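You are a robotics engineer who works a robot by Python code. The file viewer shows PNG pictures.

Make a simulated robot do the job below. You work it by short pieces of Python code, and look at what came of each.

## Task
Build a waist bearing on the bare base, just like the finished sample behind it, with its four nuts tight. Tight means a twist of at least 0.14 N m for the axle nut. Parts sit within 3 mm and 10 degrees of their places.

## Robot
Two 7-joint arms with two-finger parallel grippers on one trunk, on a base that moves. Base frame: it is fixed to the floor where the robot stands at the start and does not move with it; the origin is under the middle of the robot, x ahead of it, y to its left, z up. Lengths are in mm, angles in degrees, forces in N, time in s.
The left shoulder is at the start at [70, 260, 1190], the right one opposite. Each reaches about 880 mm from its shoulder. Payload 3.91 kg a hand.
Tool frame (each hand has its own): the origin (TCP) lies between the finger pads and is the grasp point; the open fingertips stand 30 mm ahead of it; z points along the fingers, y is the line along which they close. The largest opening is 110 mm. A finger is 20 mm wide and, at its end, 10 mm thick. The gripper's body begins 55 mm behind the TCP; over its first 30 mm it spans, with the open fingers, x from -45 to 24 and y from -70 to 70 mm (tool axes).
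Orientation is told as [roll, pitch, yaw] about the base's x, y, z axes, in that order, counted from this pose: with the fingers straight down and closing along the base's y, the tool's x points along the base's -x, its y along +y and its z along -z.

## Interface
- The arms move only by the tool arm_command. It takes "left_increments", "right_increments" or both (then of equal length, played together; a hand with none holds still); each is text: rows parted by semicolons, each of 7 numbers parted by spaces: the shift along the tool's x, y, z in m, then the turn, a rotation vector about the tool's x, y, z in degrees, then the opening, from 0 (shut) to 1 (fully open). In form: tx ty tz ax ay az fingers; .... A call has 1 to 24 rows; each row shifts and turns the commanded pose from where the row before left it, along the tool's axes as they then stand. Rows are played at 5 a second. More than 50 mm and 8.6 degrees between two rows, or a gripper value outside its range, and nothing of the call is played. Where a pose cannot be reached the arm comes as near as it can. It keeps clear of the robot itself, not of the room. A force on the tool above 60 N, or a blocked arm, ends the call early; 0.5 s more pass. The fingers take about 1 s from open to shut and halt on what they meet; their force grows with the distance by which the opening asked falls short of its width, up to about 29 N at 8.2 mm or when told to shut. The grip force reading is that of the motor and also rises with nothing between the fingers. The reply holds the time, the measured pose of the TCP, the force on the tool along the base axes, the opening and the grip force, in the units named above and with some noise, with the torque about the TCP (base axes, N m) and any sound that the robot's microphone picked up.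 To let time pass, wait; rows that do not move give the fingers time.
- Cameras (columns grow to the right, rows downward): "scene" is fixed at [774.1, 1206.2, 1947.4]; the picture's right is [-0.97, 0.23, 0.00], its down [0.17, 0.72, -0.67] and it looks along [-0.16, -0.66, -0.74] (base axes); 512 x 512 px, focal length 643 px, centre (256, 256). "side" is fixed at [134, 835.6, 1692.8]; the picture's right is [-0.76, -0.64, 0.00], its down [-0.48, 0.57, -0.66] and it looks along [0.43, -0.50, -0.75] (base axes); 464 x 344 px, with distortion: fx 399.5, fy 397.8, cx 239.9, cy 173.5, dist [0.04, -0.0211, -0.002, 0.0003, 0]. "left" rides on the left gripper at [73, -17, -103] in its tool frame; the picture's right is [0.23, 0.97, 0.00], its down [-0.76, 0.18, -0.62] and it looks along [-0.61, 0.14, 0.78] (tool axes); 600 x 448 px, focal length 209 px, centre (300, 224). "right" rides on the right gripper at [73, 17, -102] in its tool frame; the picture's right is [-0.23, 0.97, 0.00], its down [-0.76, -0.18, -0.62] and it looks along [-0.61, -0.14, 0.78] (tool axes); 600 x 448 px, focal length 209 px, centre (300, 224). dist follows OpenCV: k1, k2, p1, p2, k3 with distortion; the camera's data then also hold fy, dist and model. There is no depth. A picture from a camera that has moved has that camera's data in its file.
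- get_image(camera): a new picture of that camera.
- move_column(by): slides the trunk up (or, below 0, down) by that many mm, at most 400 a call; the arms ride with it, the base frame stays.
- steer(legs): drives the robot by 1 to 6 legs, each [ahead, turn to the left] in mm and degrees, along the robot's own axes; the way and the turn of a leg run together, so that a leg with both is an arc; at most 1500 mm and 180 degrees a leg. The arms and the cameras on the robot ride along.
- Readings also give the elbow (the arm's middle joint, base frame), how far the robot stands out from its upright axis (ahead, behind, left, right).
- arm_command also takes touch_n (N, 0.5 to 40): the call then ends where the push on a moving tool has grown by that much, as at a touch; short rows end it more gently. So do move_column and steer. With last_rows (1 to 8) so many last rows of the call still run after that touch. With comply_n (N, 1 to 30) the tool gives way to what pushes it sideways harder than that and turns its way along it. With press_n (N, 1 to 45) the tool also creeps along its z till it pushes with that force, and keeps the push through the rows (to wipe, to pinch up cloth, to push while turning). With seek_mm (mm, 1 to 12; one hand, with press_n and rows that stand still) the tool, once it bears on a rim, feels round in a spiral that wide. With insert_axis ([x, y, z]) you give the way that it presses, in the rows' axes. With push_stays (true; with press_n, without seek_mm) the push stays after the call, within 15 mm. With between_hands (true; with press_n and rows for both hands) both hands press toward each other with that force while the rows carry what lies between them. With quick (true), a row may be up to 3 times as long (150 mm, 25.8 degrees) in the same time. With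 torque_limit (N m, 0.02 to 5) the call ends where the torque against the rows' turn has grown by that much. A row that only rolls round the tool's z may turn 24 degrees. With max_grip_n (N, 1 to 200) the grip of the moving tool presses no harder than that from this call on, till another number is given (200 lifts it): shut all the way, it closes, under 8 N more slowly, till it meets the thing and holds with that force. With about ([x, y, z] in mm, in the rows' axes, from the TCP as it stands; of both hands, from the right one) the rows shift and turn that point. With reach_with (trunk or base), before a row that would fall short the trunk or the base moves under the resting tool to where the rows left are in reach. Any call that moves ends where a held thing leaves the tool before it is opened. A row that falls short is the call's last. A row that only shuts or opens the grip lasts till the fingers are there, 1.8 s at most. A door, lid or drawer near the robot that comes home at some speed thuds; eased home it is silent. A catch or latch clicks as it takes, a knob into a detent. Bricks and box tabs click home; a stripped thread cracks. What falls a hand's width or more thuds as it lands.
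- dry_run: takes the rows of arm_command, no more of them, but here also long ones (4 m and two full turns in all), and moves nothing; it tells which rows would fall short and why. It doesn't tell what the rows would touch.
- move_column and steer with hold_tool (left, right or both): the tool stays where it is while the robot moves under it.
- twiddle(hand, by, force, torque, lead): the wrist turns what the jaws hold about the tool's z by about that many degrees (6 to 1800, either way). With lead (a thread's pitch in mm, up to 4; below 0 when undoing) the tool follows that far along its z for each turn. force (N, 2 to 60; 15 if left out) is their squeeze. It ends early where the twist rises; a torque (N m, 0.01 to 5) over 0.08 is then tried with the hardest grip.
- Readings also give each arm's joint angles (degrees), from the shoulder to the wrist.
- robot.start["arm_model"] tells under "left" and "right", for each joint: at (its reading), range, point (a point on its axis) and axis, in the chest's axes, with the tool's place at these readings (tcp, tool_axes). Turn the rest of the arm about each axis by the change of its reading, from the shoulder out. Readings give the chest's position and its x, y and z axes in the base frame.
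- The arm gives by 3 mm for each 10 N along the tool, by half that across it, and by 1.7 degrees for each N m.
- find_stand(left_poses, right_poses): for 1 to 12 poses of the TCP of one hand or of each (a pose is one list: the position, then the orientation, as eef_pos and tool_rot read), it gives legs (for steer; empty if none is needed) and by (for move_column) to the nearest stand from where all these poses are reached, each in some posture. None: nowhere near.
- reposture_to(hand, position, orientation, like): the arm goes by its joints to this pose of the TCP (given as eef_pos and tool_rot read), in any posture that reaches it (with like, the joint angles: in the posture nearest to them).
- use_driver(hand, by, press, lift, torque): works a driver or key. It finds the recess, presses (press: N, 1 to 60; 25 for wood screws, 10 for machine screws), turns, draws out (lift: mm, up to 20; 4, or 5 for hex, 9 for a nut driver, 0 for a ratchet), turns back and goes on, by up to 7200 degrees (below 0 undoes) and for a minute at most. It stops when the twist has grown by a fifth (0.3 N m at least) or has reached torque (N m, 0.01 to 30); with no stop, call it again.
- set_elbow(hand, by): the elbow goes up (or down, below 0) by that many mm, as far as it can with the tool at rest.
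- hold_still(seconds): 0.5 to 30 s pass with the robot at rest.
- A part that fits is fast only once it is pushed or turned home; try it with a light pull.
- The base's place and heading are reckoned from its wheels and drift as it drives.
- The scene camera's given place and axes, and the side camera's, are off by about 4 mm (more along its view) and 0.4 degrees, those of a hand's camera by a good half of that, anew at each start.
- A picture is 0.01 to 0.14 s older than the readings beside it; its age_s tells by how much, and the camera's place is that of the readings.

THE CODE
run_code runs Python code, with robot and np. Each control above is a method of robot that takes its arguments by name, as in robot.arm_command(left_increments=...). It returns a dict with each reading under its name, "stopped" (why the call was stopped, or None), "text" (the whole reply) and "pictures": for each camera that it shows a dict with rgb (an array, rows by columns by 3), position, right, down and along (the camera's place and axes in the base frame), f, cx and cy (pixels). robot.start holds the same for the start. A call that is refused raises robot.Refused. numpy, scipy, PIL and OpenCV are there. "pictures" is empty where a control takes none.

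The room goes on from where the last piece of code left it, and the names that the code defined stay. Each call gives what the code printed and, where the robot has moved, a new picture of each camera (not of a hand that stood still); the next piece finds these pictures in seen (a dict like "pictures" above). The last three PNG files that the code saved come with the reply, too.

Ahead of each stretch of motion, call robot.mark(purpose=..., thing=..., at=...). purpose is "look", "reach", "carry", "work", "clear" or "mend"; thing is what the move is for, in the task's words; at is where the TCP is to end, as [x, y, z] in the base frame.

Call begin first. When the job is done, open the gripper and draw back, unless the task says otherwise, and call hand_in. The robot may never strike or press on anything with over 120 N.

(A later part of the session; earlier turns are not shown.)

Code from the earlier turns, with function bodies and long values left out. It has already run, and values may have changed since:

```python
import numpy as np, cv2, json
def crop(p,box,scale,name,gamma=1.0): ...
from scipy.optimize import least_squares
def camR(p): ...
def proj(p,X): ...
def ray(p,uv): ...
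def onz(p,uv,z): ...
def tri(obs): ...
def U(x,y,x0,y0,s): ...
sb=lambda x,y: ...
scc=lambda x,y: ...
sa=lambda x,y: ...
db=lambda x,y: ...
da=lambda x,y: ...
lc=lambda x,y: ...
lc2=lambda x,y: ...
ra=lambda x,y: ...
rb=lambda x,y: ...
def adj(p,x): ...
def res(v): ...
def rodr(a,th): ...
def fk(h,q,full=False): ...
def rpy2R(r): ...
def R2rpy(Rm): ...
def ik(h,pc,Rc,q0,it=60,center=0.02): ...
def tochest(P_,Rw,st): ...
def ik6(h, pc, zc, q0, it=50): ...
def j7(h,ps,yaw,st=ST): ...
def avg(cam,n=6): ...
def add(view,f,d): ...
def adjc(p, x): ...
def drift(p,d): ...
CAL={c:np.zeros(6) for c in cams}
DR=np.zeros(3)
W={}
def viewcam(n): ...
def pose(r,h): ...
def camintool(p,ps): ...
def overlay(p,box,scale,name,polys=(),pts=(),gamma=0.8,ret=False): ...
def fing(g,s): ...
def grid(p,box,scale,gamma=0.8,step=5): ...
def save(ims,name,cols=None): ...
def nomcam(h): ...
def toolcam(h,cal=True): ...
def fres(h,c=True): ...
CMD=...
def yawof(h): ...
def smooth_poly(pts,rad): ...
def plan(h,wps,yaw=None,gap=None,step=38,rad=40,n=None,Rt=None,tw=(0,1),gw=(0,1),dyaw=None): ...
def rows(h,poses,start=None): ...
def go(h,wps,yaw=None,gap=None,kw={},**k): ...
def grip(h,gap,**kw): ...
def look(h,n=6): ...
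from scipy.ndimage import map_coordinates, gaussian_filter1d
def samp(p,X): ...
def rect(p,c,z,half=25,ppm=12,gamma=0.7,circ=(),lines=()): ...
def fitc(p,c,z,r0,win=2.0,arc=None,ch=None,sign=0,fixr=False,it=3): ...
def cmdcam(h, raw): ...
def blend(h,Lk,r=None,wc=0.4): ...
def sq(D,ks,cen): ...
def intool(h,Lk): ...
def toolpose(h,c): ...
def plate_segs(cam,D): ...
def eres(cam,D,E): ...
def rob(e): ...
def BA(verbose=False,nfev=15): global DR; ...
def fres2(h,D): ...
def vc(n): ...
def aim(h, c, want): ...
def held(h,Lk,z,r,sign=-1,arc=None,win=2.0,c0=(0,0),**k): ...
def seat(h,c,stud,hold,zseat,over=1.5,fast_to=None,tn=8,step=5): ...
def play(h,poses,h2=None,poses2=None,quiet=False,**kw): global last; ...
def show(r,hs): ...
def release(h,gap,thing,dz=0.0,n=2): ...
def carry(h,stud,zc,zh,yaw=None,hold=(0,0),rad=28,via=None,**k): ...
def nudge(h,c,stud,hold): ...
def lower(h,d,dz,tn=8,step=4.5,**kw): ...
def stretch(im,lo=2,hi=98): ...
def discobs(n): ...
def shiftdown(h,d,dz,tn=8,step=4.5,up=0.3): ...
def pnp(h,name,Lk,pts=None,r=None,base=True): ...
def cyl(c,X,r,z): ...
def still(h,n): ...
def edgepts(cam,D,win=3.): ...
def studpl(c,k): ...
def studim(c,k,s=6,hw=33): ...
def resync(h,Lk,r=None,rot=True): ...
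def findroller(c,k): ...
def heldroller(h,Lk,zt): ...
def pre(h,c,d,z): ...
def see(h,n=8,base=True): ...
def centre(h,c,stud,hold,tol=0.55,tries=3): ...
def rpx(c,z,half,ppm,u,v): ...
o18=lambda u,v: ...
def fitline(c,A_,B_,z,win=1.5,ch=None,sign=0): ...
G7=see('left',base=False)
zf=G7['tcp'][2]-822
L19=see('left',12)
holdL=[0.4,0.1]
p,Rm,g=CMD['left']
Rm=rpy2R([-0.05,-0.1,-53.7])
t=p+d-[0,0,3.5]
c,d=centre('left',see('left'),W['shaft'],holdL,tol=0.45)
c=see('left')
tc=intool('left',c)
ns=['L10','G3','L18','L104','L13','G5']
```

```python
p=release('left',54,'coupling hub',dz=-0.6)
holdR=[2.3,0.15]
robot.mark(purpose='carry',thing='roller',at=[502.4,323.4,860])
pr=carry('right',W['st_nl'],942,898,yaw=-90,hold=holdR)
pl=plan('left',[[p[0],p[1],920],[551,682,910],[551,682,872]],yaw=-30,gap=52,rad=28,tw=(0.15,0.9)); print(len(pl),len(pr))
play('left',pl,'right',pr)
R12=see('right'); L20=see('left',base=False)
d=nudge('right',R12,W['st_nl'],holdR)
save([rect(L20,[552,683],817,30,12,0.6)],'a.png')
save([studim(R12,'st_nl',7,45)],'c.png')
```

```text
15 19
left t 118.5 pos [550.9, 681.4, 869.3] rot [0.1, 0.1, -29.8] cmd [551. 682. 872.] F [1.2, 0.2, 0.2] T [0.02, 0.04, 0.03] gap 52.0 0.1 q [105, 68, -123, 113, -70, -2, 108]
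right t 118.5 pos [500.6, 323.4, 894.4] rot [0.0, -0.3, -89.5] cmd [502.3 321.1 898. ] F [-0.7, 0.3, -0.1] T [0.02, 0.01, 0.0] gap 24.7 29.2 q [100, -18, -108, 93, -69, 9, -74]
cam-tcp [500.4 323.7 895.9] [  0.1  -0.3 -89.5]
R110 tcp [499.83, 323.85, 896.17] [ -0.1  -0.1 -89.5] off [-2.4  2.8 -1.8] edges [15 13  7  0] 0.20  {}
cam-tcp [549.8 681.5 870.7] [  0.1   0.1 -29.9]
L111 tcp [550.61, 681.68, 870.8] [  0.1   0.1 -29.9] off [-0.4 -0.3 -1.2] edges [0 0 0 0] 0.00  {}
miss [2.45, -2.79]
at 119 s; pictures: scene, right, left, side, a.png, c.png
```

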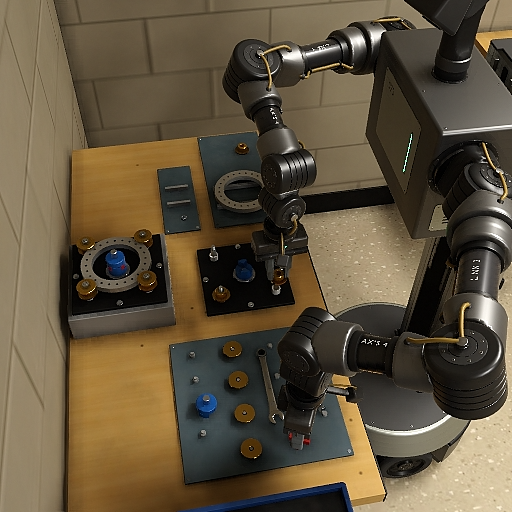

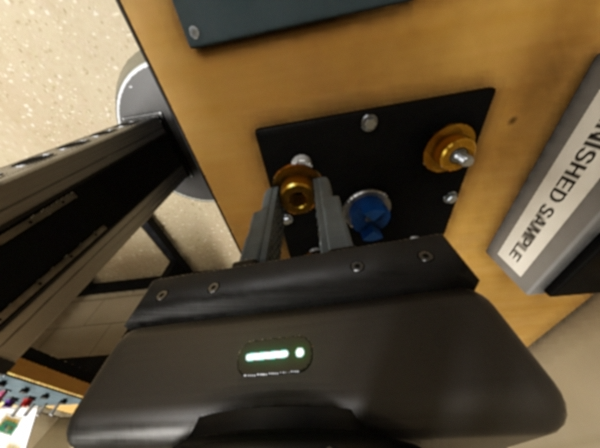

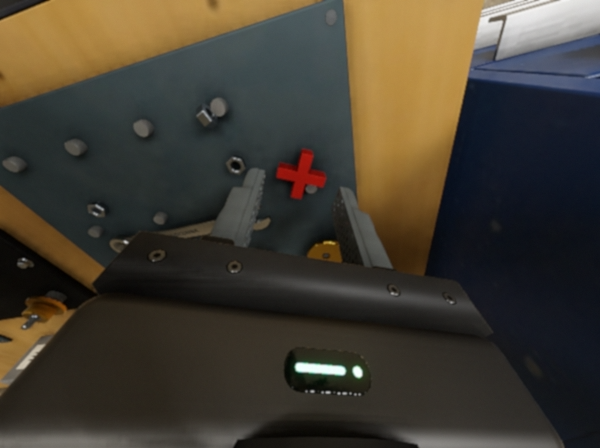

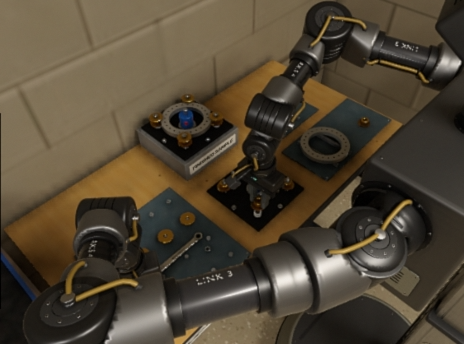

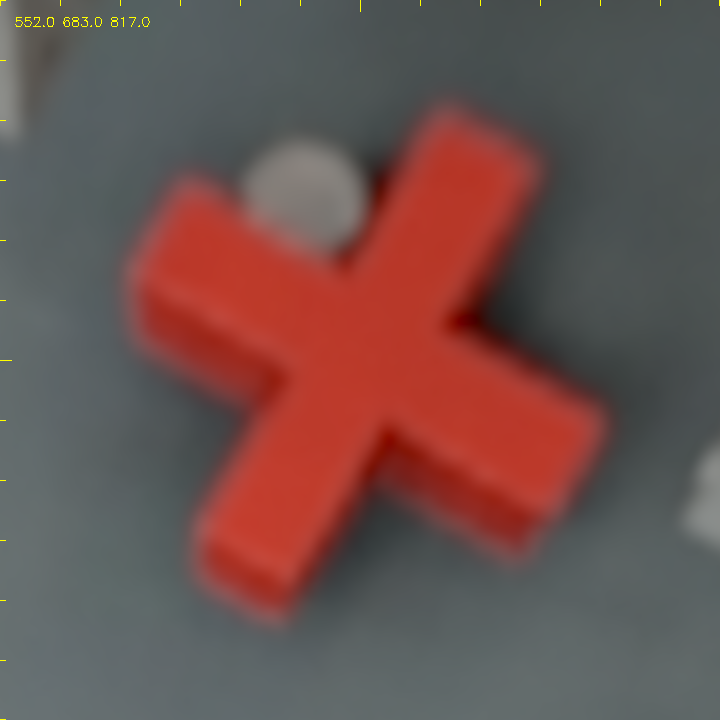

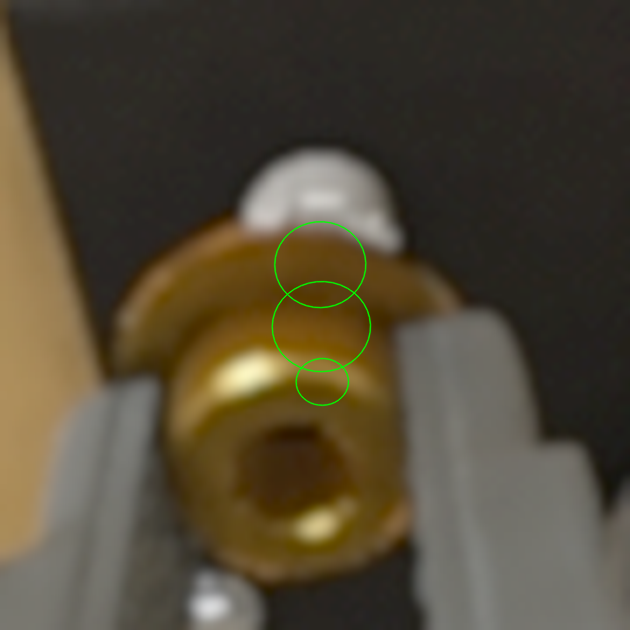

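```python
def spacercheck(c,k,r=10.2,z=810.4):
    dd=c['position']-W[k]; a=np.degrees(np.arctan2(dd[1],dd[0]))
    X,rr,e=fitc(c,W[k],z,r,2,sign=-1,arc=[(a-55,a+55)],fixr=True); print('spacer foot',np.round(X[:2]-W[k][:2],2),round(e,2))
spacercheck(R12,'st_nl')
pre('right',R12,d,880.3)
c,d=centre('right',see('right'),W['st_nl'],holdR); spacercheck(c,'st_nl')
if np.linalg.norm(d)<0.7:
    lower('right',d,c['tcp'][2]-859.6+0.5,tn=14,step=3.5)
    c=see('right'); print(c['Rt'].T@(W['st_nl']-c['tcp'])); save(heldroller('right',c,18.1),'b.png',3)
```

```text
spacer foot [-0.1 -0.5] 0.04
right t 120.0 pos [501.1, 319.0, 878.9] rot [0.1, -0.2, -89.5] cmd [504.7 318.3 882.1] F [0.8, 1.3, -0.9] T [0.05, -0.05, 0.0] gap 24.7 29.2 q [98, -18, -110, 92, -68, 7, -75]
cam-tcp [501.3 318.4 878.9] [  0.3  -0.2 -89.5]
R112 tcp [501.37, 319.27, 879.62] [ -0.   -0.1 -89.5] off [-3.3  1.  -2.5] edges [14 15  6  0] 0.16  {}
miss [0.91, 1.8]
cam-tcp [501.9 319.8 879.5] [  0.2  -0.3 -89.6]
R113 tcp [501.77, 320.56, 880.17] [ -0.1  -0.2 -89.6] off [-3.8  0.5 -2. ] edges [14 16  6  0] 0.17  {}
miss [0.5, 0.5]
cam-tcp [502.8 320.2 879.9] [  0.2  -0.3 -89.5]
R114 tcp [502.12, 321.61, 880.15] [ -0.1  -0.1 -89.5] off [-4.  1. -2.] edges [14 16  6  0] 0.17  {}
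miss [0.16, -0.55]
cam-tcp [502.9 320.1 880. ] [  0.2  -0.2 -89.5]
R115 tcp [502.34, 321.7, 880.32] [ -0.1  -0.1 -89.5] off [-3.9  1.7 -1.8] edges [13 11  6  0] 0.19  {}
miss [-0.06, -0.64]
spacer foot [-0.1 -0.5] 0.07
right t 123.4 pos [503.0, 320.6, 860.1] rot [0.0, -0.2, -89.5] cmd [506.2 319.4 860.9] F [-0.1, 2.9, 2.0] T [0.03, -0.02, -0.01] gap 24.7 28.8 q [96, -19, -111, 90, -67, 6, -76]
cam-tcp [501.7 319.3 860.1] [  0.1  -0.2 -89.5]
R116 tcp [502.65, 321.03, 860.57] [ -0.1  -0.1 -89.5] off [-3.6  1.7 -0.3] edges [13 16  6  0] 0.17  {}
[ 2.3 -0.2  5.6]
in hand [1.09, 0.26, 18.1] 8.34 0.1
in hand [0.94, -0.34, 18.1] 13 0.11
in hand [0.95, -0.51, 35.4] 20 0.13
at 123 s; pictures: scene, right, side, b.png
```

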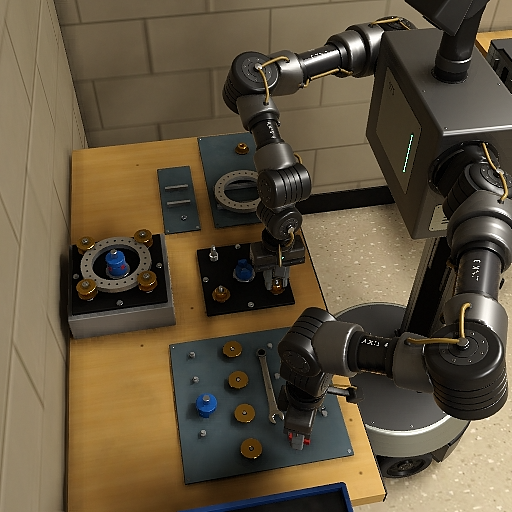

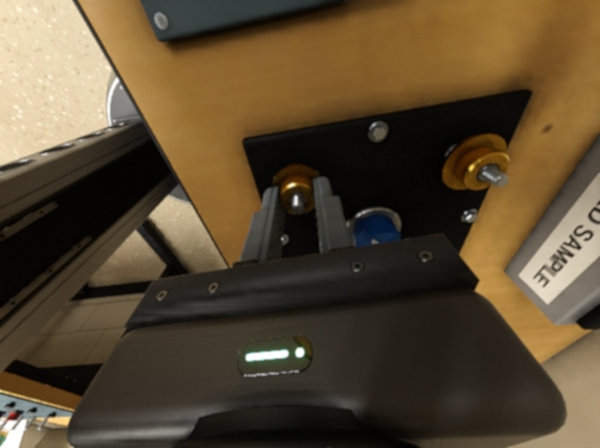

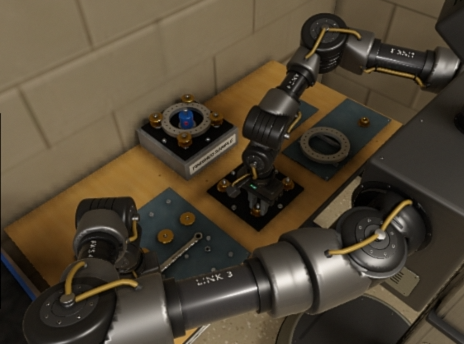

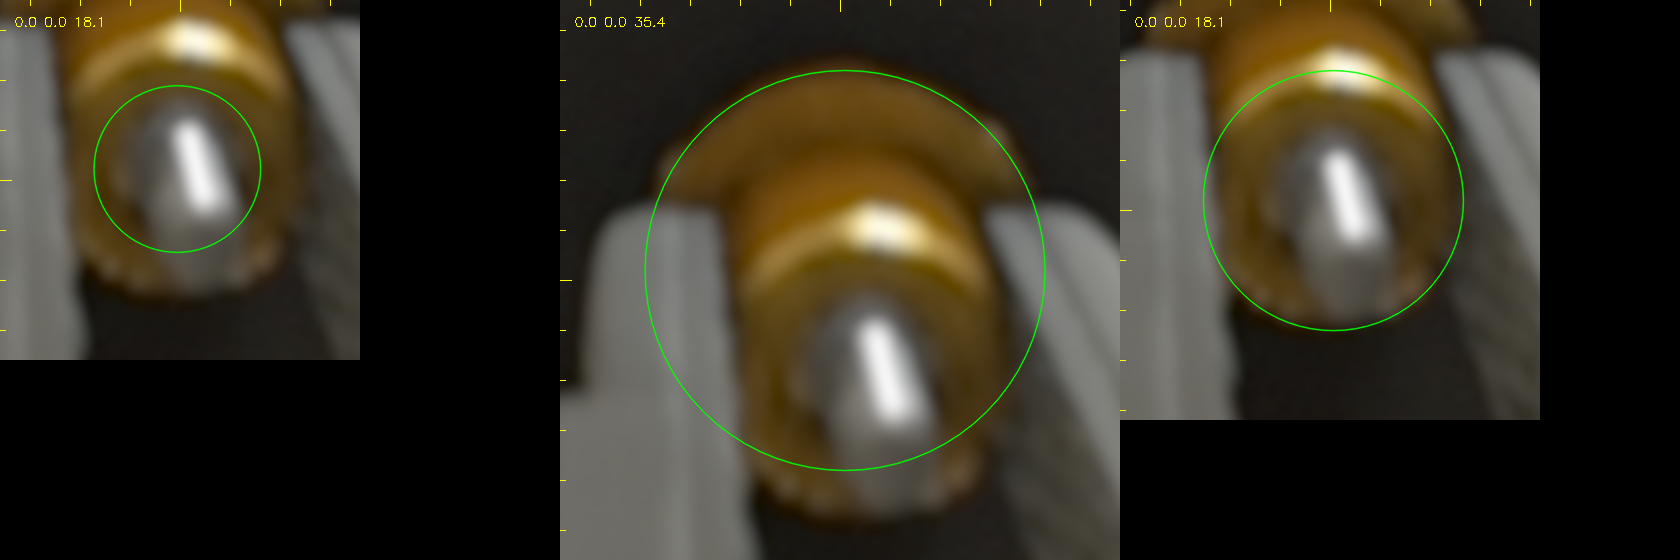

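```python
def fitpoly(c,segs,pose0,z,win=1.2,ch=None,it=2):
    # segs: model segments (outward normal on the right of the direction), pose (x,y,deg); returns pose and a common outward bias
    v=np.array([*pose0,0.],float); s=np.arange(-win,win+.01,0.04)
    for k in range(it):
        Rz=rodr([0,0,1],np.radians(v[2]))[:2,:2]; Ms=[];Ns=[];Qs=[];Ws=[]
        for A_,B_ in segs:
            A_,B_=np.array(A_,float),np.array(B_,float); L_=np.linalg.norm(B_-A_); t=(B_-A_)/L_; n=np.array([t[1],-t[0]])
            M=A_+t*np.linspace(0,L_,max(3,int(L_*1.5)))[:,None]; Pq=M@Rz.T+v[:2]; nw=Rz@n
            X=np.concatenate([Pq[:,None,:]+s[None,:,None]*nw,np.full((len(M),len(s),1),float(z))],-1)
            G=gaussian_filter1d(samp(c,X),5,axis=1,order=1); g=np.linalg.norm(G,axis=2) if ch is None else G@np.array(ch,float)
            j=g.argmax(1); ok=(j>1)&(j<len(s)-2)
            Ms.append(M[ok]);Ns.append(np.tile(n,(ok.sum(),1)));Qs.append(X[np.arange(len(M)),j][ok,:2]);Ws.append(g.max(1)[ok])
        M,N,Q,Wt=map(np.concatenate,(Ms,Ns,Qs,Ws)); Wt=np.clip(Wt/np.median(Wt),0.1,1)
        def f(v):
            Rz=rodr([0,0,1],np.radians(v[2]))[:2,:2]; return np.r_[((((Q-v[:2])@Rz-M)*N).sum(1)-v[3])*Wt,v[3]*0.3]
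        so=least_squares(f,v,loss='cauchy',f_scale=0.12); v=so.x
    return v,np.median(np.abs(so.fun))
def rot4(segs,ks=range(4)):
    out=[]
    for k in ks:
        Rz=rodr([0,0,1],k*np.pi/2)[:2,:2]; out+=[(Rz@np.array(a),Rz@np.array(b)) for a,b in segs]
    return out
SPI=rot4([((6,-4.1),(18,-4.1)),((19.4,-2.8),(19.4,2.8)),((18,4.1),(6,4.1))])
def outline(segs,v):
    Rz=rodr([0,0,1],np.radians(v[2]))[:2,:2]; return [[Rz@np.array(a)+v[:2],Rz@np.array(b)+v[:2]] for a,b in segs]
with np.printoptions(precision=2):
    for n in ['L111','L10','G3','L18']: print(n,fitpoly(vc(n),SPI,[552.3,682.5,-29.5],817,ch=[-1,0,0]))
vs,_=fitpoly(L20,SPI,[552.3,682.5,-29.5],817,ch=[-1,0,0])
save([rect(L20,[552,683],817,26,12,0.6,lines=outline(SPI,vs))],'a.png')
p=release('right',42,'roller',dz=0.3)
tl=aim('left',L20,[vs[0],vs[1],842.3])
robot.mark(purpose='reach',thing='spider',at=tl.tolist())
pr=plan('right',[[p[0],p[1],925],[463,-198,915],[463,-198,876]],yaw=-90,gap=42,rad=28)
pl=plan('left',[tl+[0,0,12],tl],yaw=vs[2]-0.1,n=5); pl=pl+[(tl,pl[-1][1],0)]
play('left',pl,'right',pr)
G9=see('left',10,base=False); R13=see('right',base=False)
X=findroller(R13,'lo3')
tc=intool('left',G9); zs=G9['tcp'][2]-817; vh,e=fitpoly(tc,SPI,[0,0,0],zs,ch=[-1,0,0],win=1.6); print(zs,vh,e)
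save([rect(tc,[0,0],zs,26,12,0.6,lines=outline(SPI,vh))],'b.png')
```

```text
L111 (array([552.81, 682.4 , -30.07,   0.62]), np.float64(0.05979554217950402))
L10 (array([552.04, 682.51, -29.72,   0.6 ]), np.float64(0.055248103140670975))
G3 (array([552.82, 682.53, -29.91,   0.54]), np.float64(0.0783900276934727))
L18 (array([551.05, 684.22, -29.93,   0.4 ]), np.float64(0.10808315437207992))
left t 128.3 pos [554.6, 680.8, 843.1] rot [0.2, 0.2, -29.8] cmd [553.2 682.7 843.5] F [0.1, -0.5, 0.1] T [0.0, -0.04, 0.02] gap 38.7 29.4 q [102, 66, -124, 111, -66, -4, 107]
right t 128.3 pos [463.8, -199.0, 875.6] rot [0.0, -0.2, -89.5] cmd [ 463. -198.  876.] F [-0.1, -0.2, -0.3] T [0.0, 0.02, 0.01] gap 41.6 0.0 q [106, 63, -124, 123, -70, -4, -128]
cam-tcp [552.2 681.1 841.6] [  0.1   0.3 -29.7]
L117 tcp [553.32, 681.66, 842.81] [  0.1   0.1 -29.9] off [ 0.1 -1.1 -0.7] edges [0 0 0 0] 0.00  {}
cam-tcp [ 462.9 -198.4  875.7] [  0.1  -0.1 -89.4]
R118 tcp [463.21, -198.42, 875.8] [  0.   -0.1 -89.7] off [ 0.2 -0.4 -0.2] edges [0 0 0 0] 0.00  {}
lo3 [ 462.9 -196.   823. ] 6.04 0.1 [ 462.5 -197.4  806. ] 20.88 0.04
25.809981838065482 [0.1 0.5 0.1 0.7] 0.074560399870454
at 128 s; pictures: scene, right, left, side, a.png, b.png
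```

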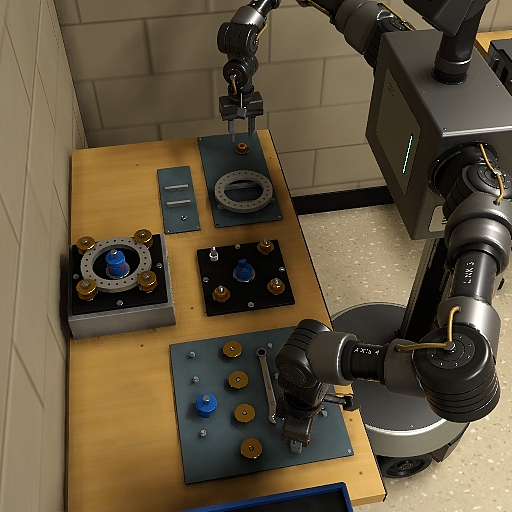

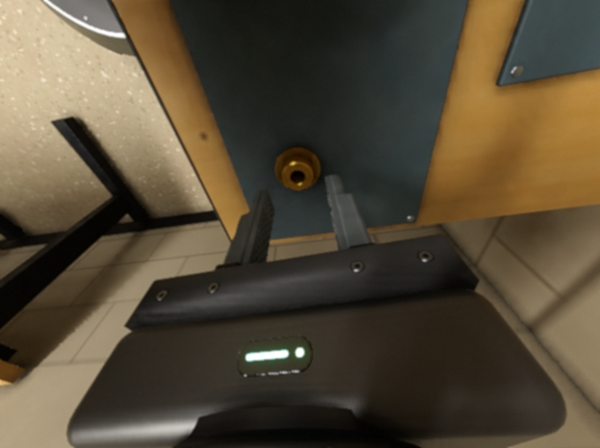

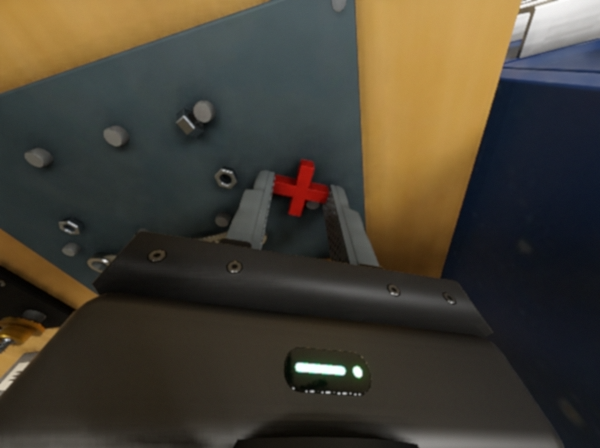

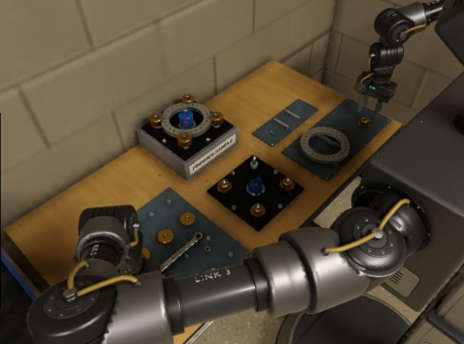

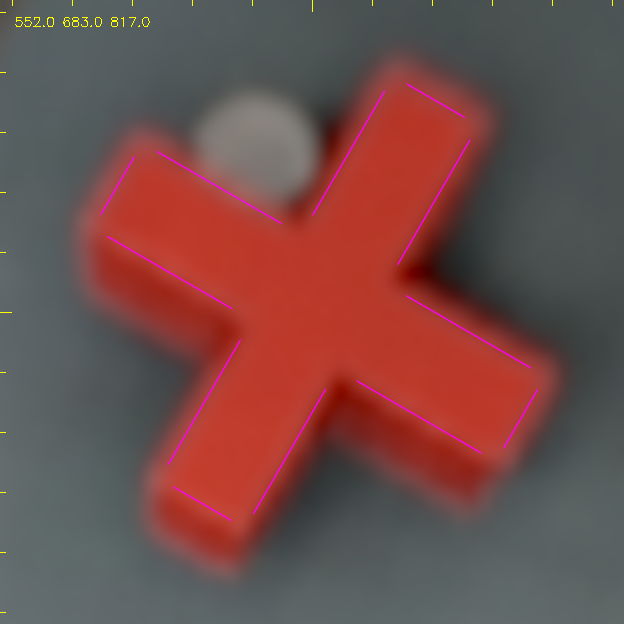

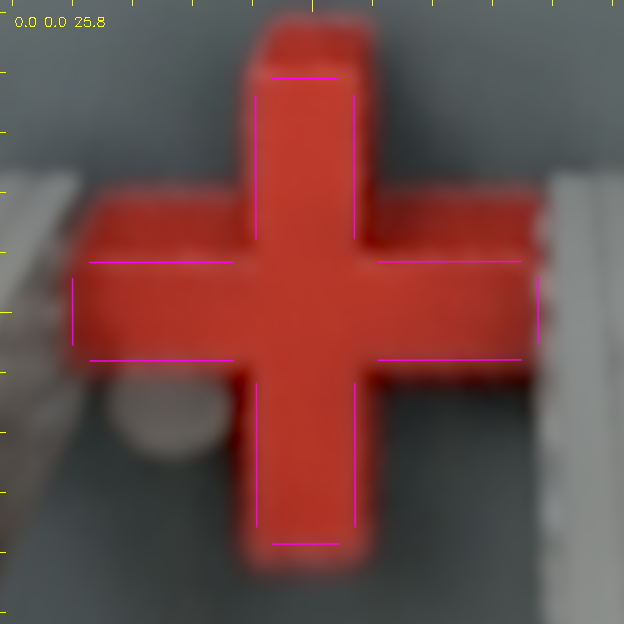

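```python
holdL=[1.2,0.2]
tr=aim('right',R13,[X[0],X[1]-0.3,843])
robot.mark(purpose='carry',thing='spider',at=[561,258,869])
pl=carry('left',W['shaft'],930,892,yaw=-47.8,hold=holdL)
pr=plan('right',[tr+[0,0,14],tr],n=5); pr=pr+[(tr,pr[-1][1],0)]
play('left',pl,'right',pr)
L21=see('left',12); G10=see('right',base=False)
heldroller('right',G10,G10['tcp'][2]-823.5)
tc=intool('left',L21); print(fitpoly(tc,SPI,[1,0,0],23.8,ch=[-1,0,0],win=1.6))
save([rect(c_,W['shaft'],845.3,26,10,0.55) for c_ in (L21,R12)],'a.png')
d=nudge('left',L21,W['shaft'],holdL)
```

```text
left t 132.5 pos [566.1, 257.3, 888.3] rot [0.2, 0.1, -47.3] cmd [561.8 256.9 892. ] F [-0.6, -0.1, 0.4] T [-0.02, 0.03, 0.01] gap 38.7 28.9 q [98, 5, -110, 103, -69, 4, 145]
right t 132.5 pos [462.2, -196.7, 842.6] rot [-0.1, -0.2, -89.4] cmd [ 462.7 -195.8  843.2] F [0.3, -0.6, 3.2] T [0.02, 0.0, 0.0] gap 25.1 28.8 q [100, 62, -124, 120, -66, -9, -130]
cam-tcp [564.5 257.6 888.6] [  0.3   0.2 -47.3]
L119 tcp [565.71, 258.12, 888.68] [  0.2   0.1 -47.4] off [ 3.9  1.2 -3.3] edges [12 17 10  0] 0.08  {}
cam-tcp [ 461.9 -195.2  843.4] [  0.1  -0.2 -89.4]
R120 tcp [462.3, -195.89, 843.07] [  0.   -0.1 -89.6] off [-0.4 -0.1 -0.1] edges [0 0 0 0] 0.00  {}
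in hand [0.43, -0.09, 19.57] 6.03 0.1
in hand [0.79, 0.11, 19.57] 13 0.05
in hand [-0.39, -0.8, 36.87] 20 0.15
(array([1.1, 0.3, 0.3, 0.7]), np.float64(0.07733526865234588))
miss [-3.9, -1.19]
at 132 s; pictures: scene, right, left, side, a.png
```

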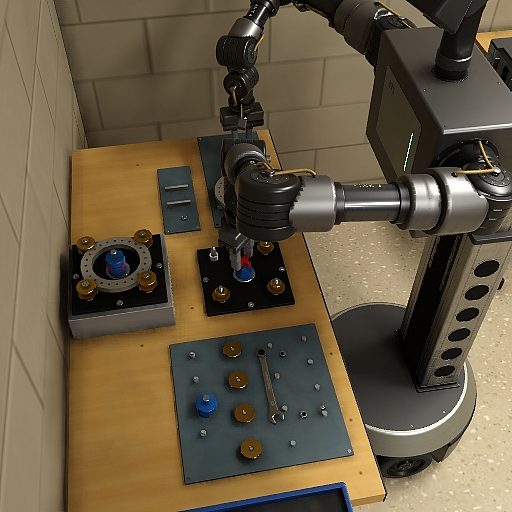

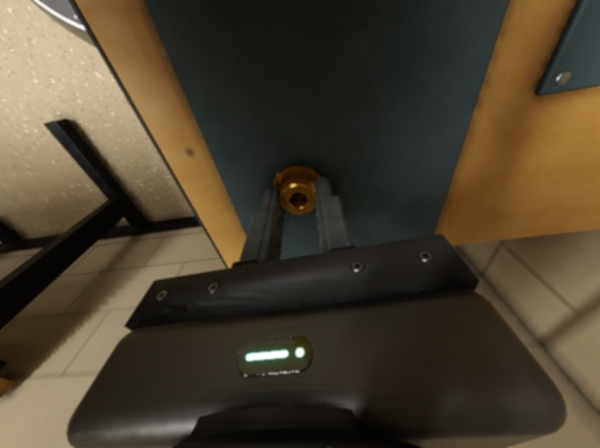

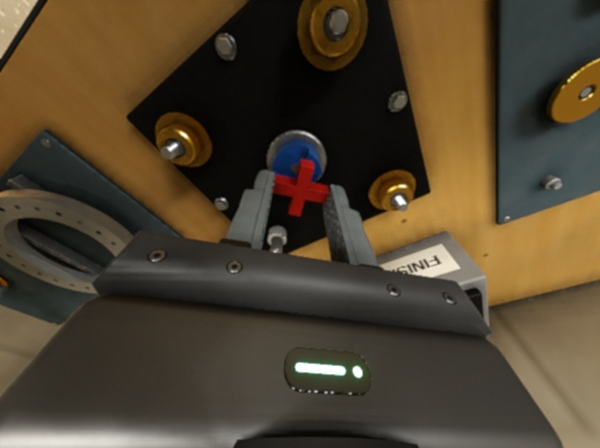

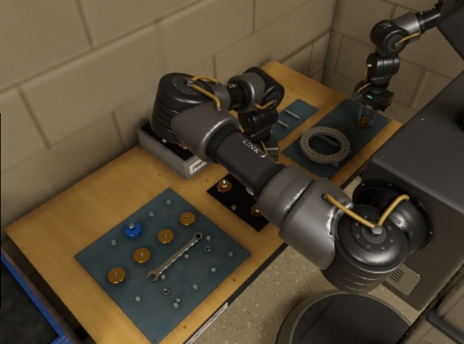

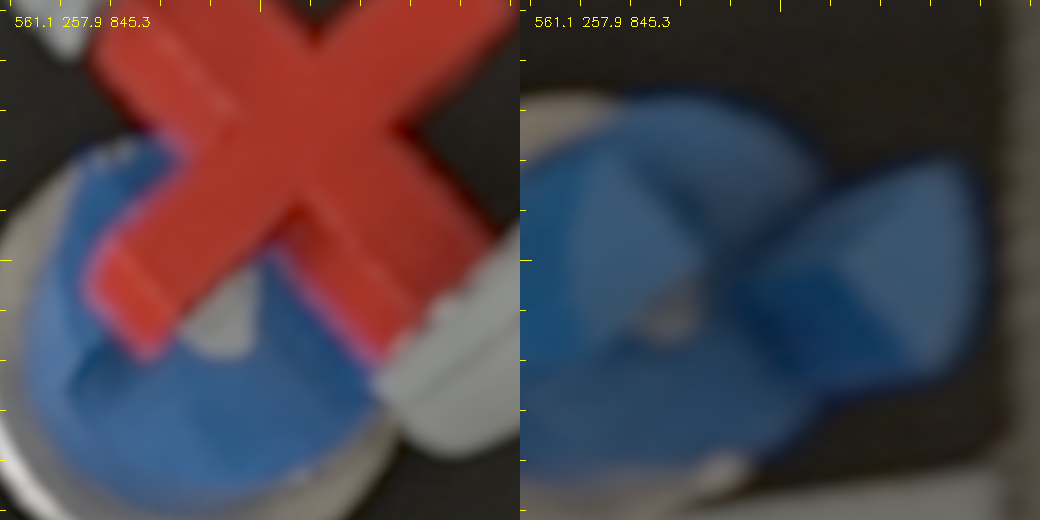

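```python
holdL=[1.15,0.25]; d=nudge('left',L21,W['shaft'],holdL)
p,Rm,g=CMD['left']; t=p+d-[0,0,5.5]
play('left',[(p+d*0.7-[0,0,2.5],Rm,g),(t,Rm,g),(t,Rm,g)])
c,d=centre('left',see('left'),W['shaft'],holdL,tol=0.55,tries=2)
lower('left',d,c['tcp'][2]-869.5,tn=6,step=2.5)
c=see('left',10); print(c['Rt'].T@(W['shaft']-c['tcp'])); tc=intool('left',c); print(fitpoly(tc,SPI,[1,0,0],23.8,ch=[-1,0,0],win=1.6))
save([rect(tc,[0,0],23.8,28,12,0.6)],'b.png')
```

```text
miss [-3.97, -1.19]
left t 133.8 pos [560.8, 254.0, 883.4] rot [0.3, 0.1, -47.3] cmd [557.8 255.7 886.5] F [-0.6, -0.5, -0.4] T [-0.02, -0.02, 0.01] gap 38.7 29.1 q [98, 5, -111, 104, -69, 3, 145]
cam-tcp [559.3 255.  884. ] [  0.2   0.2 -47.4]
L121 tcp [561.01, 255.58, 883.85] [  0.3   0.1 -47.4] off [ 3.2 -0.2 -2.7] edges [ 9 18  8  0] 0.10  {}
miss [0.73, 1.36]
cam-tcp [562.  255.3 884.6] [  0.3   0.1 -47.3]
L122 tcp [562.18, 256.72, 884.93] [  0.2   0.  -47.4] off [ 3.6 -0.4 -1.6] edges [10 18  4  0] 0.11  {}
miss [-0.44, 0.21]
left t 136.0 pos [561.5, 255.3, 870.3] rot [0.3, 0.1, -47.3] cmd [558.1 257.3 871.1] F [-0.8, 0.3, 0.1] T [0.01, -0.04, -0.02] gap 38.7 29.1 q [96, 5, -111, 103, -69, 2, 145]
cam-tcp [562.1 257.7 869.8] [  0.3   0.1 -47.2]
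L123 tcp [561.67, 257.01, 870.32] [  0.3   0.  -47.4] off [ 3.5 -0.3 -0.8] edges [ 7 18 13  0] 0.06  {}
[ 1.   0.1 38.8]
(array([1.1, 0.3, 0.3, 0.7]), np.float64(0.09052599637017936))
at 136 s; pictures: scene, left, side, b.png
```

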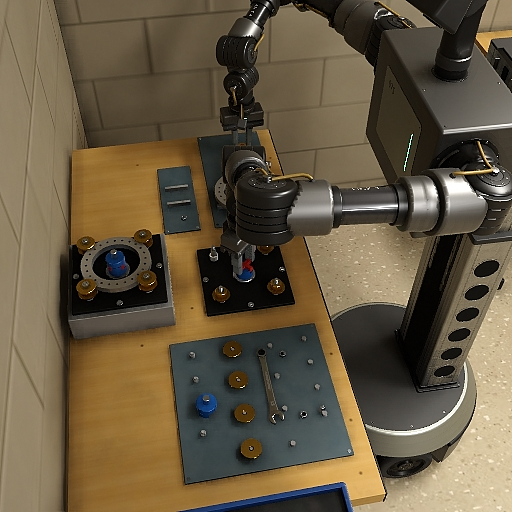

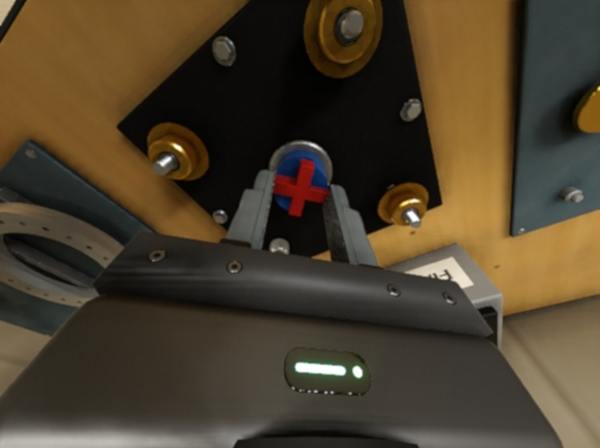

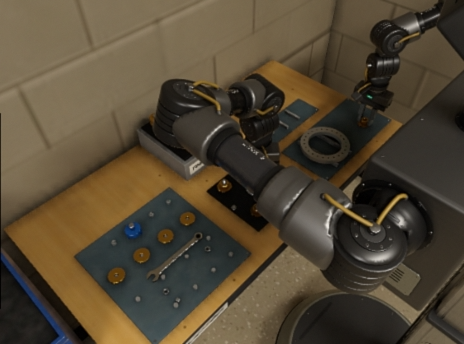

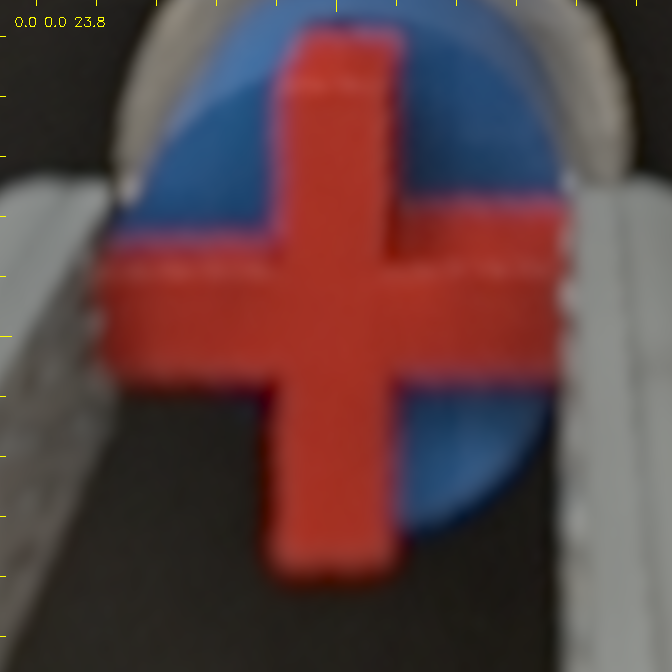

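```python
lower('left',np.zeros(3),6,tn=5,step=1.5)
c=see('left',10); print(c['Rt'].T@(W['shaft']-c['tcp'])); tc=intool('left',c); print(fitpoly(tc,SPI,[1,0,0],23.8,ch=[-1,0,0],win=1.6))
save([rect(tc,[0,0],23.8,28,12,0.6)],'b.png')
```

```text
left t 137.3 pos [562.8, 255.6, 864.4] rot [0.5, -0.1, -47.3] cmd [558.1 257.3 865.1] F [1.1, 0.1, 2.9] T [0.01, -0.08, 0.01] gap 38.7 29.0 q [96, 5, -112, 103, -68, 1, 144]
cam-tcp [562.2 255.4 864.6] [  0.4   0.1 -47.3]
L124 tcp [561.6, 256.99, 865.41] [  0.4  -0.  -47.4] off [ 3.5 -0.3  0.3] edges [ 5 18 14  3] 0.07  {}
[ 1.   0.1 33.9]
(array([1.3, 0.2, 0.4, 0.8]), np.float64(0.07851504872763992))
at 137 s; pictures: scene, left, side, b.png
```

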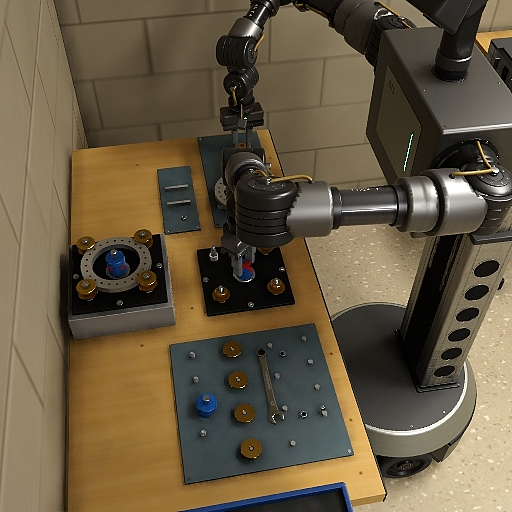

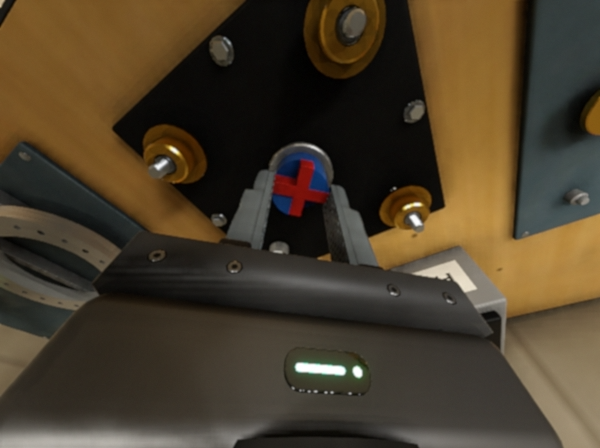

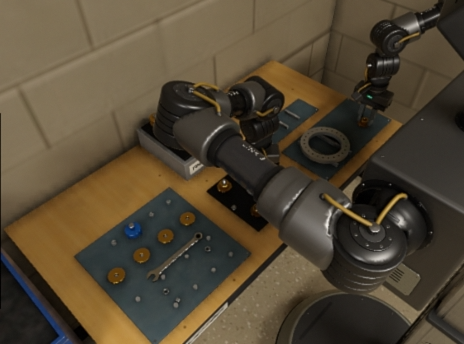

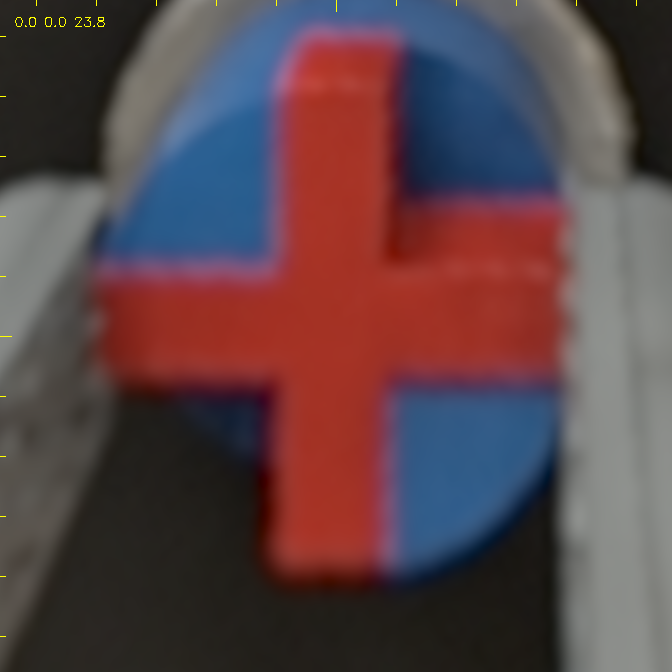

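```python
p=release('left',52,'spider',dz=0.3)
Sc=avg('scene',8); Sd=avg('side',8)
def fixedcam(p,c): return drift(adjc(p,CAL[c]),DR)
scn=fixedcam(Sc,'scene'); sdn=fixedcam(Sd,'side')
save([rect(c_,[710,577],806,35,4.3,0.5,circ=[([710,577],20)]) for c_ in [viewcam('L2'),viewcam('L10'),viewcam('L13'),viewcam('scene'),viewcam('R2'),viewcam('G5'),viewcam('left'),viewcam('L1')]],'b.png',4)
```

```text
at 138 s; pictures: scene, left, side, b.png
```

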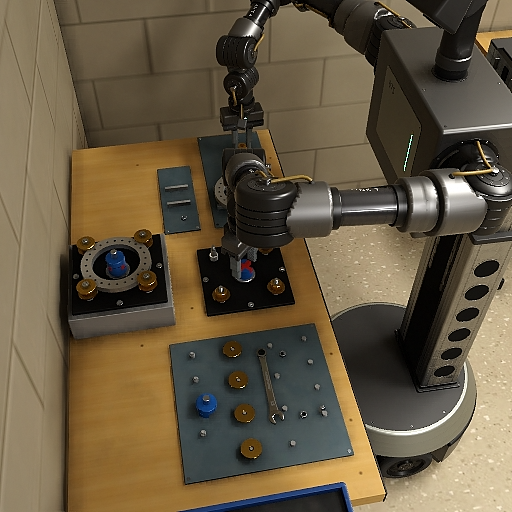

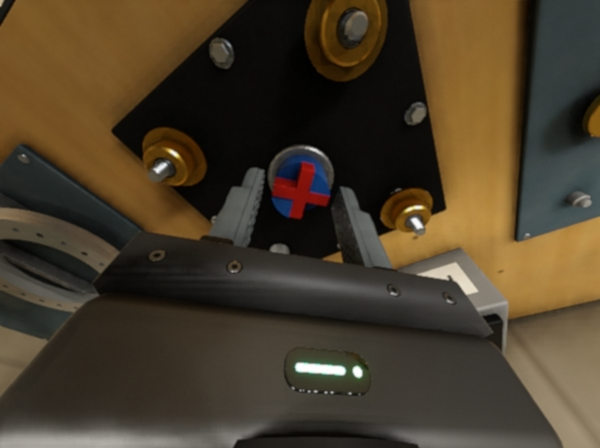

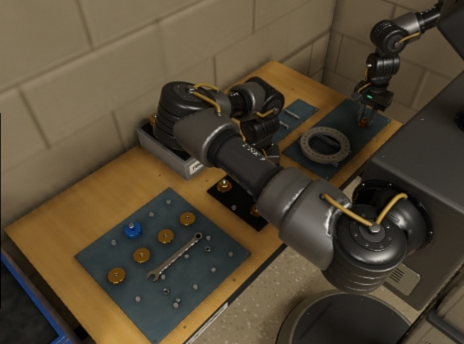

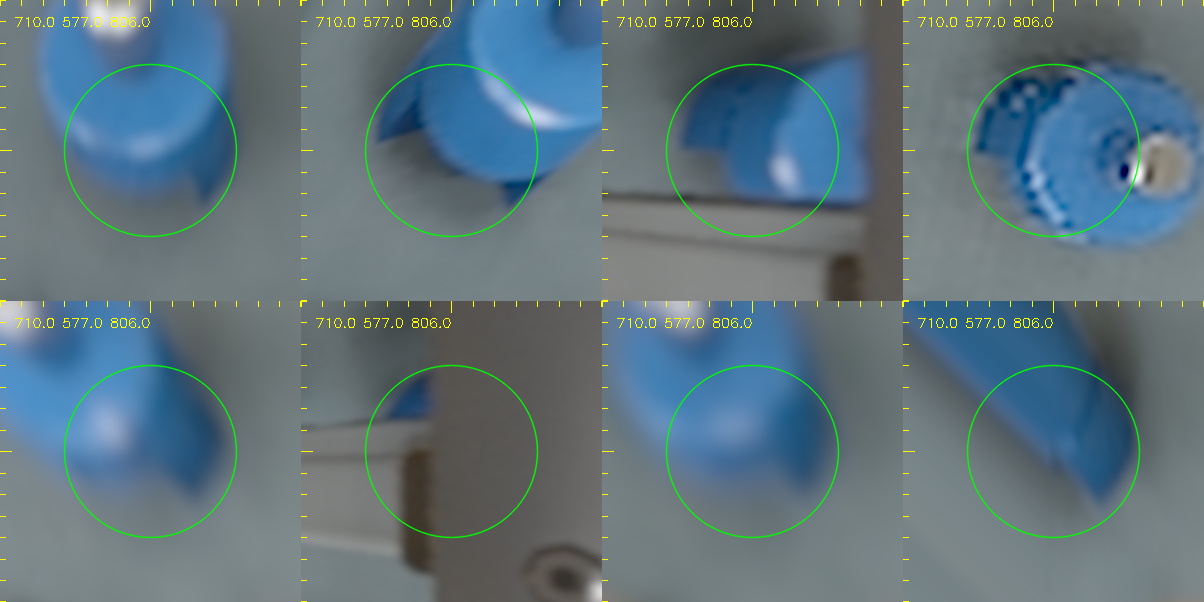

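```python
holdR=[1.3,0.1]
robot.mark(purpose='carry',thing='roller',at=[619.9,192.4,861])
pr=carry('right',W['st_fr']+[1.5,-1.5,0],942,898,yaw=-90,hold=holdR)
pl=plan('left',[[p[0],p[1],935],[707,578,935],[707,578,898]],yaw=-25,gap=54,rad=25,tw=(0.15,0.9)); print(len(pl),len(pr))
play('left',pl,'right',pr)
R14=see('right'); L22=see('left',12,base=False)
d=nudge('right',R14,W['st_fr'],holdR); spacercheck(R14,'st_fr')
save([rect(L22,[710,577],z,30,10,0.55) for z in (808,834)],'a.png')
```

```text
13 16
left t 141.8 pos [709.7, 577.2, 896.7] rot [0.1, 0.2, -24.8] cmd [707. 578. 898.] F [-0.2, -0.8, 0.7] T [0.01, -0.02, 0.01] gap 53.7 0.0 q [102, 39, -121, 83, -68, 12, 113]
right t 141.8 pos [618.1, 191.2, 895.8] rot [-0.1, -0.3, -89.4] cmd [621.3 189.6 898. ] F [-0.6, -0.2, -0.8] T [0.02, -0.01, -0.01] gap 25.1 28.1 q [101, -2, -114, 86, -66, 12, -98]
cam-tcp [618.4 190.2 895.5] [  0.   -0.2 -89.5]
R125 tcp [618.73, 191.26, 896.61] [ -0.1  -0.1 -89.7] off [-2.6  1.6 -1.4] edges [ 0  0 12  3] 0.08  {}
cam-tcp [708.  577.4 897. ] [  0.3   0.2 -24.8]
L126 tcp [708.12, 577.58, 897.31] [  0.1   0.1 -24.9] off [ 1.1 -0.4 -0.7] edges [0 0 0 0] 0.00  {}
miss [1.07, -0.13]
spacer foot [ 0.1 -1.6] 0.04
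at 142 s; pictures: scene, right, left, side, a.png
```

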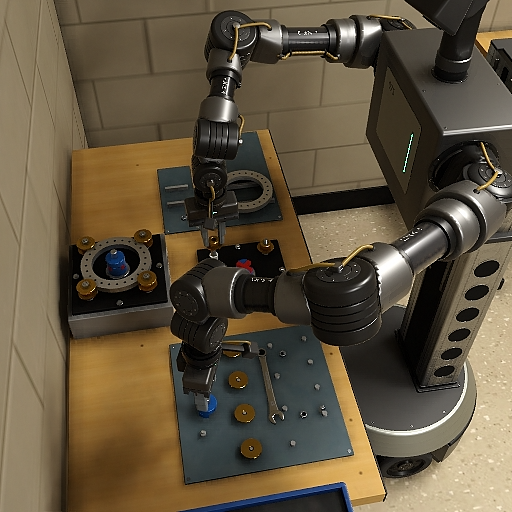

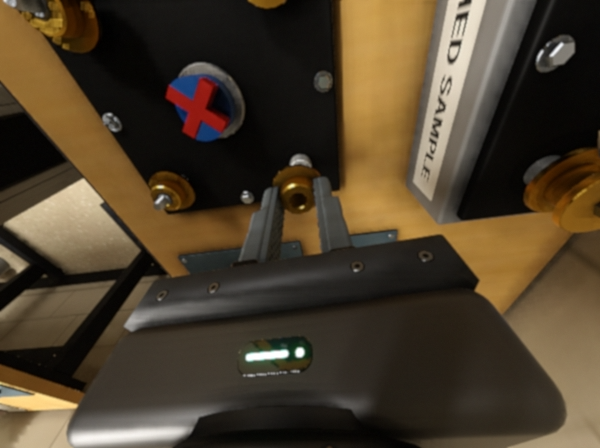

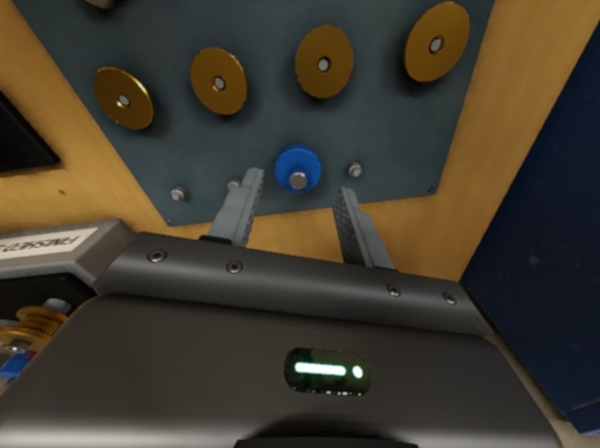

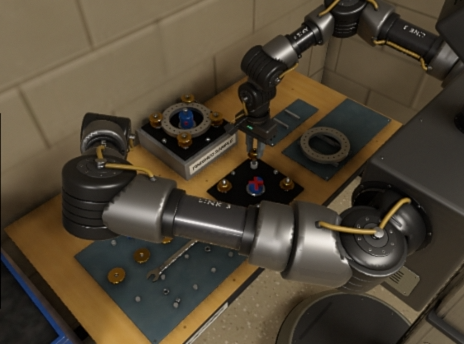

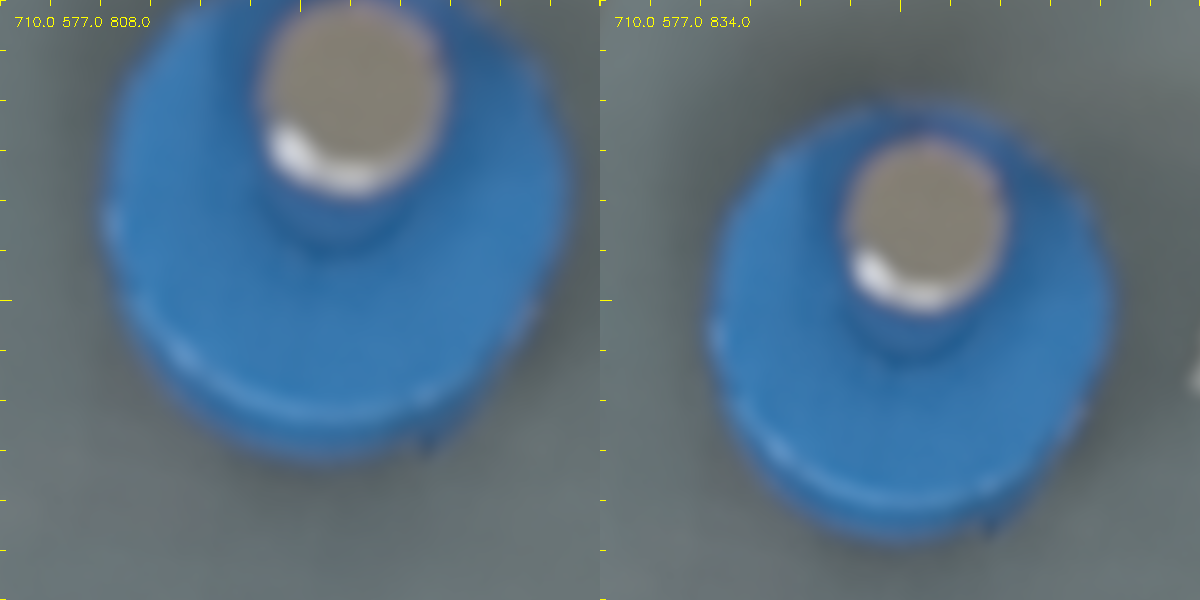

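```python
def footfix(c,k,ref=(-0.1,-0.5)):
    dd=c['position']-W[k]; a=np.degrees(np.arctan2(dd[1],dd[0]))
    X,rr,e=fitc(c,W[k],810.4,10.2,2.5,sign=-1,arc=[(a-55,a+55)],fixr=True); o=X[:2]-W[k][:2]-ref; print('foot',np.round(o,2),round(e,2)); return W[k]+[o[0],o[1],0]
for n in ['R9','R10','R101']: spacercheck(vc(n),'st_nr')
se=footfix(R14,'st_fr'); d=nudge('right',R14,se,holdR)
pre('right',R14,d,881.5)
c=see('right'); se2=footfix(c,'st_fr'); d=nudge('right',c,se2,holdR)
tc=intool('right',c); zt=c['tcp'][2]-855.8
save([rect(tc,[0,0],19.2,12,20,0.5,circ=[(holdR,6.2)]),stretch(rect(tc,[0,0],zt,12,20,0.5,circ=[(holdR,3.3)]),2,60),studim(c,'st_fr',7,34)],'a.png')
```

```text
spacer foot [-0.4 -0.3] 0.01
spacer foot [-0.4 -0.1] 0.04
spacer foot [-0.4 -0.3] 0.05
foot [ 0.2 -1.1] 0.05
miss [1.27, -1.24]
right t 142.9 pos [620.9, 188.8, 882.2] rot [-0.1, -0.2, -89.5] cmd [622.6 188.4 882.9] F [-0.5, 0.3, 0.0] T [0.03, 0.01, -0.02] gap 25.1 29.1 q [99, -2, -115, 85, -65, 11, -98]
cam-tcp [619.1 188.7 882.6] [ -0.   -0.2 -89.6]
R127 tcp [620.77, 188.66, 882.78] [ -0.1  -0.1 -89.7] off [-1.8  0.3 -0.1] edges [ 0  0 12  0] 0.06  {}
foot [ 0.7 -1.3] 0.03
miss [-0.31, 1.2]
at 143 s; pictures: scene, right, side, a.png
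```

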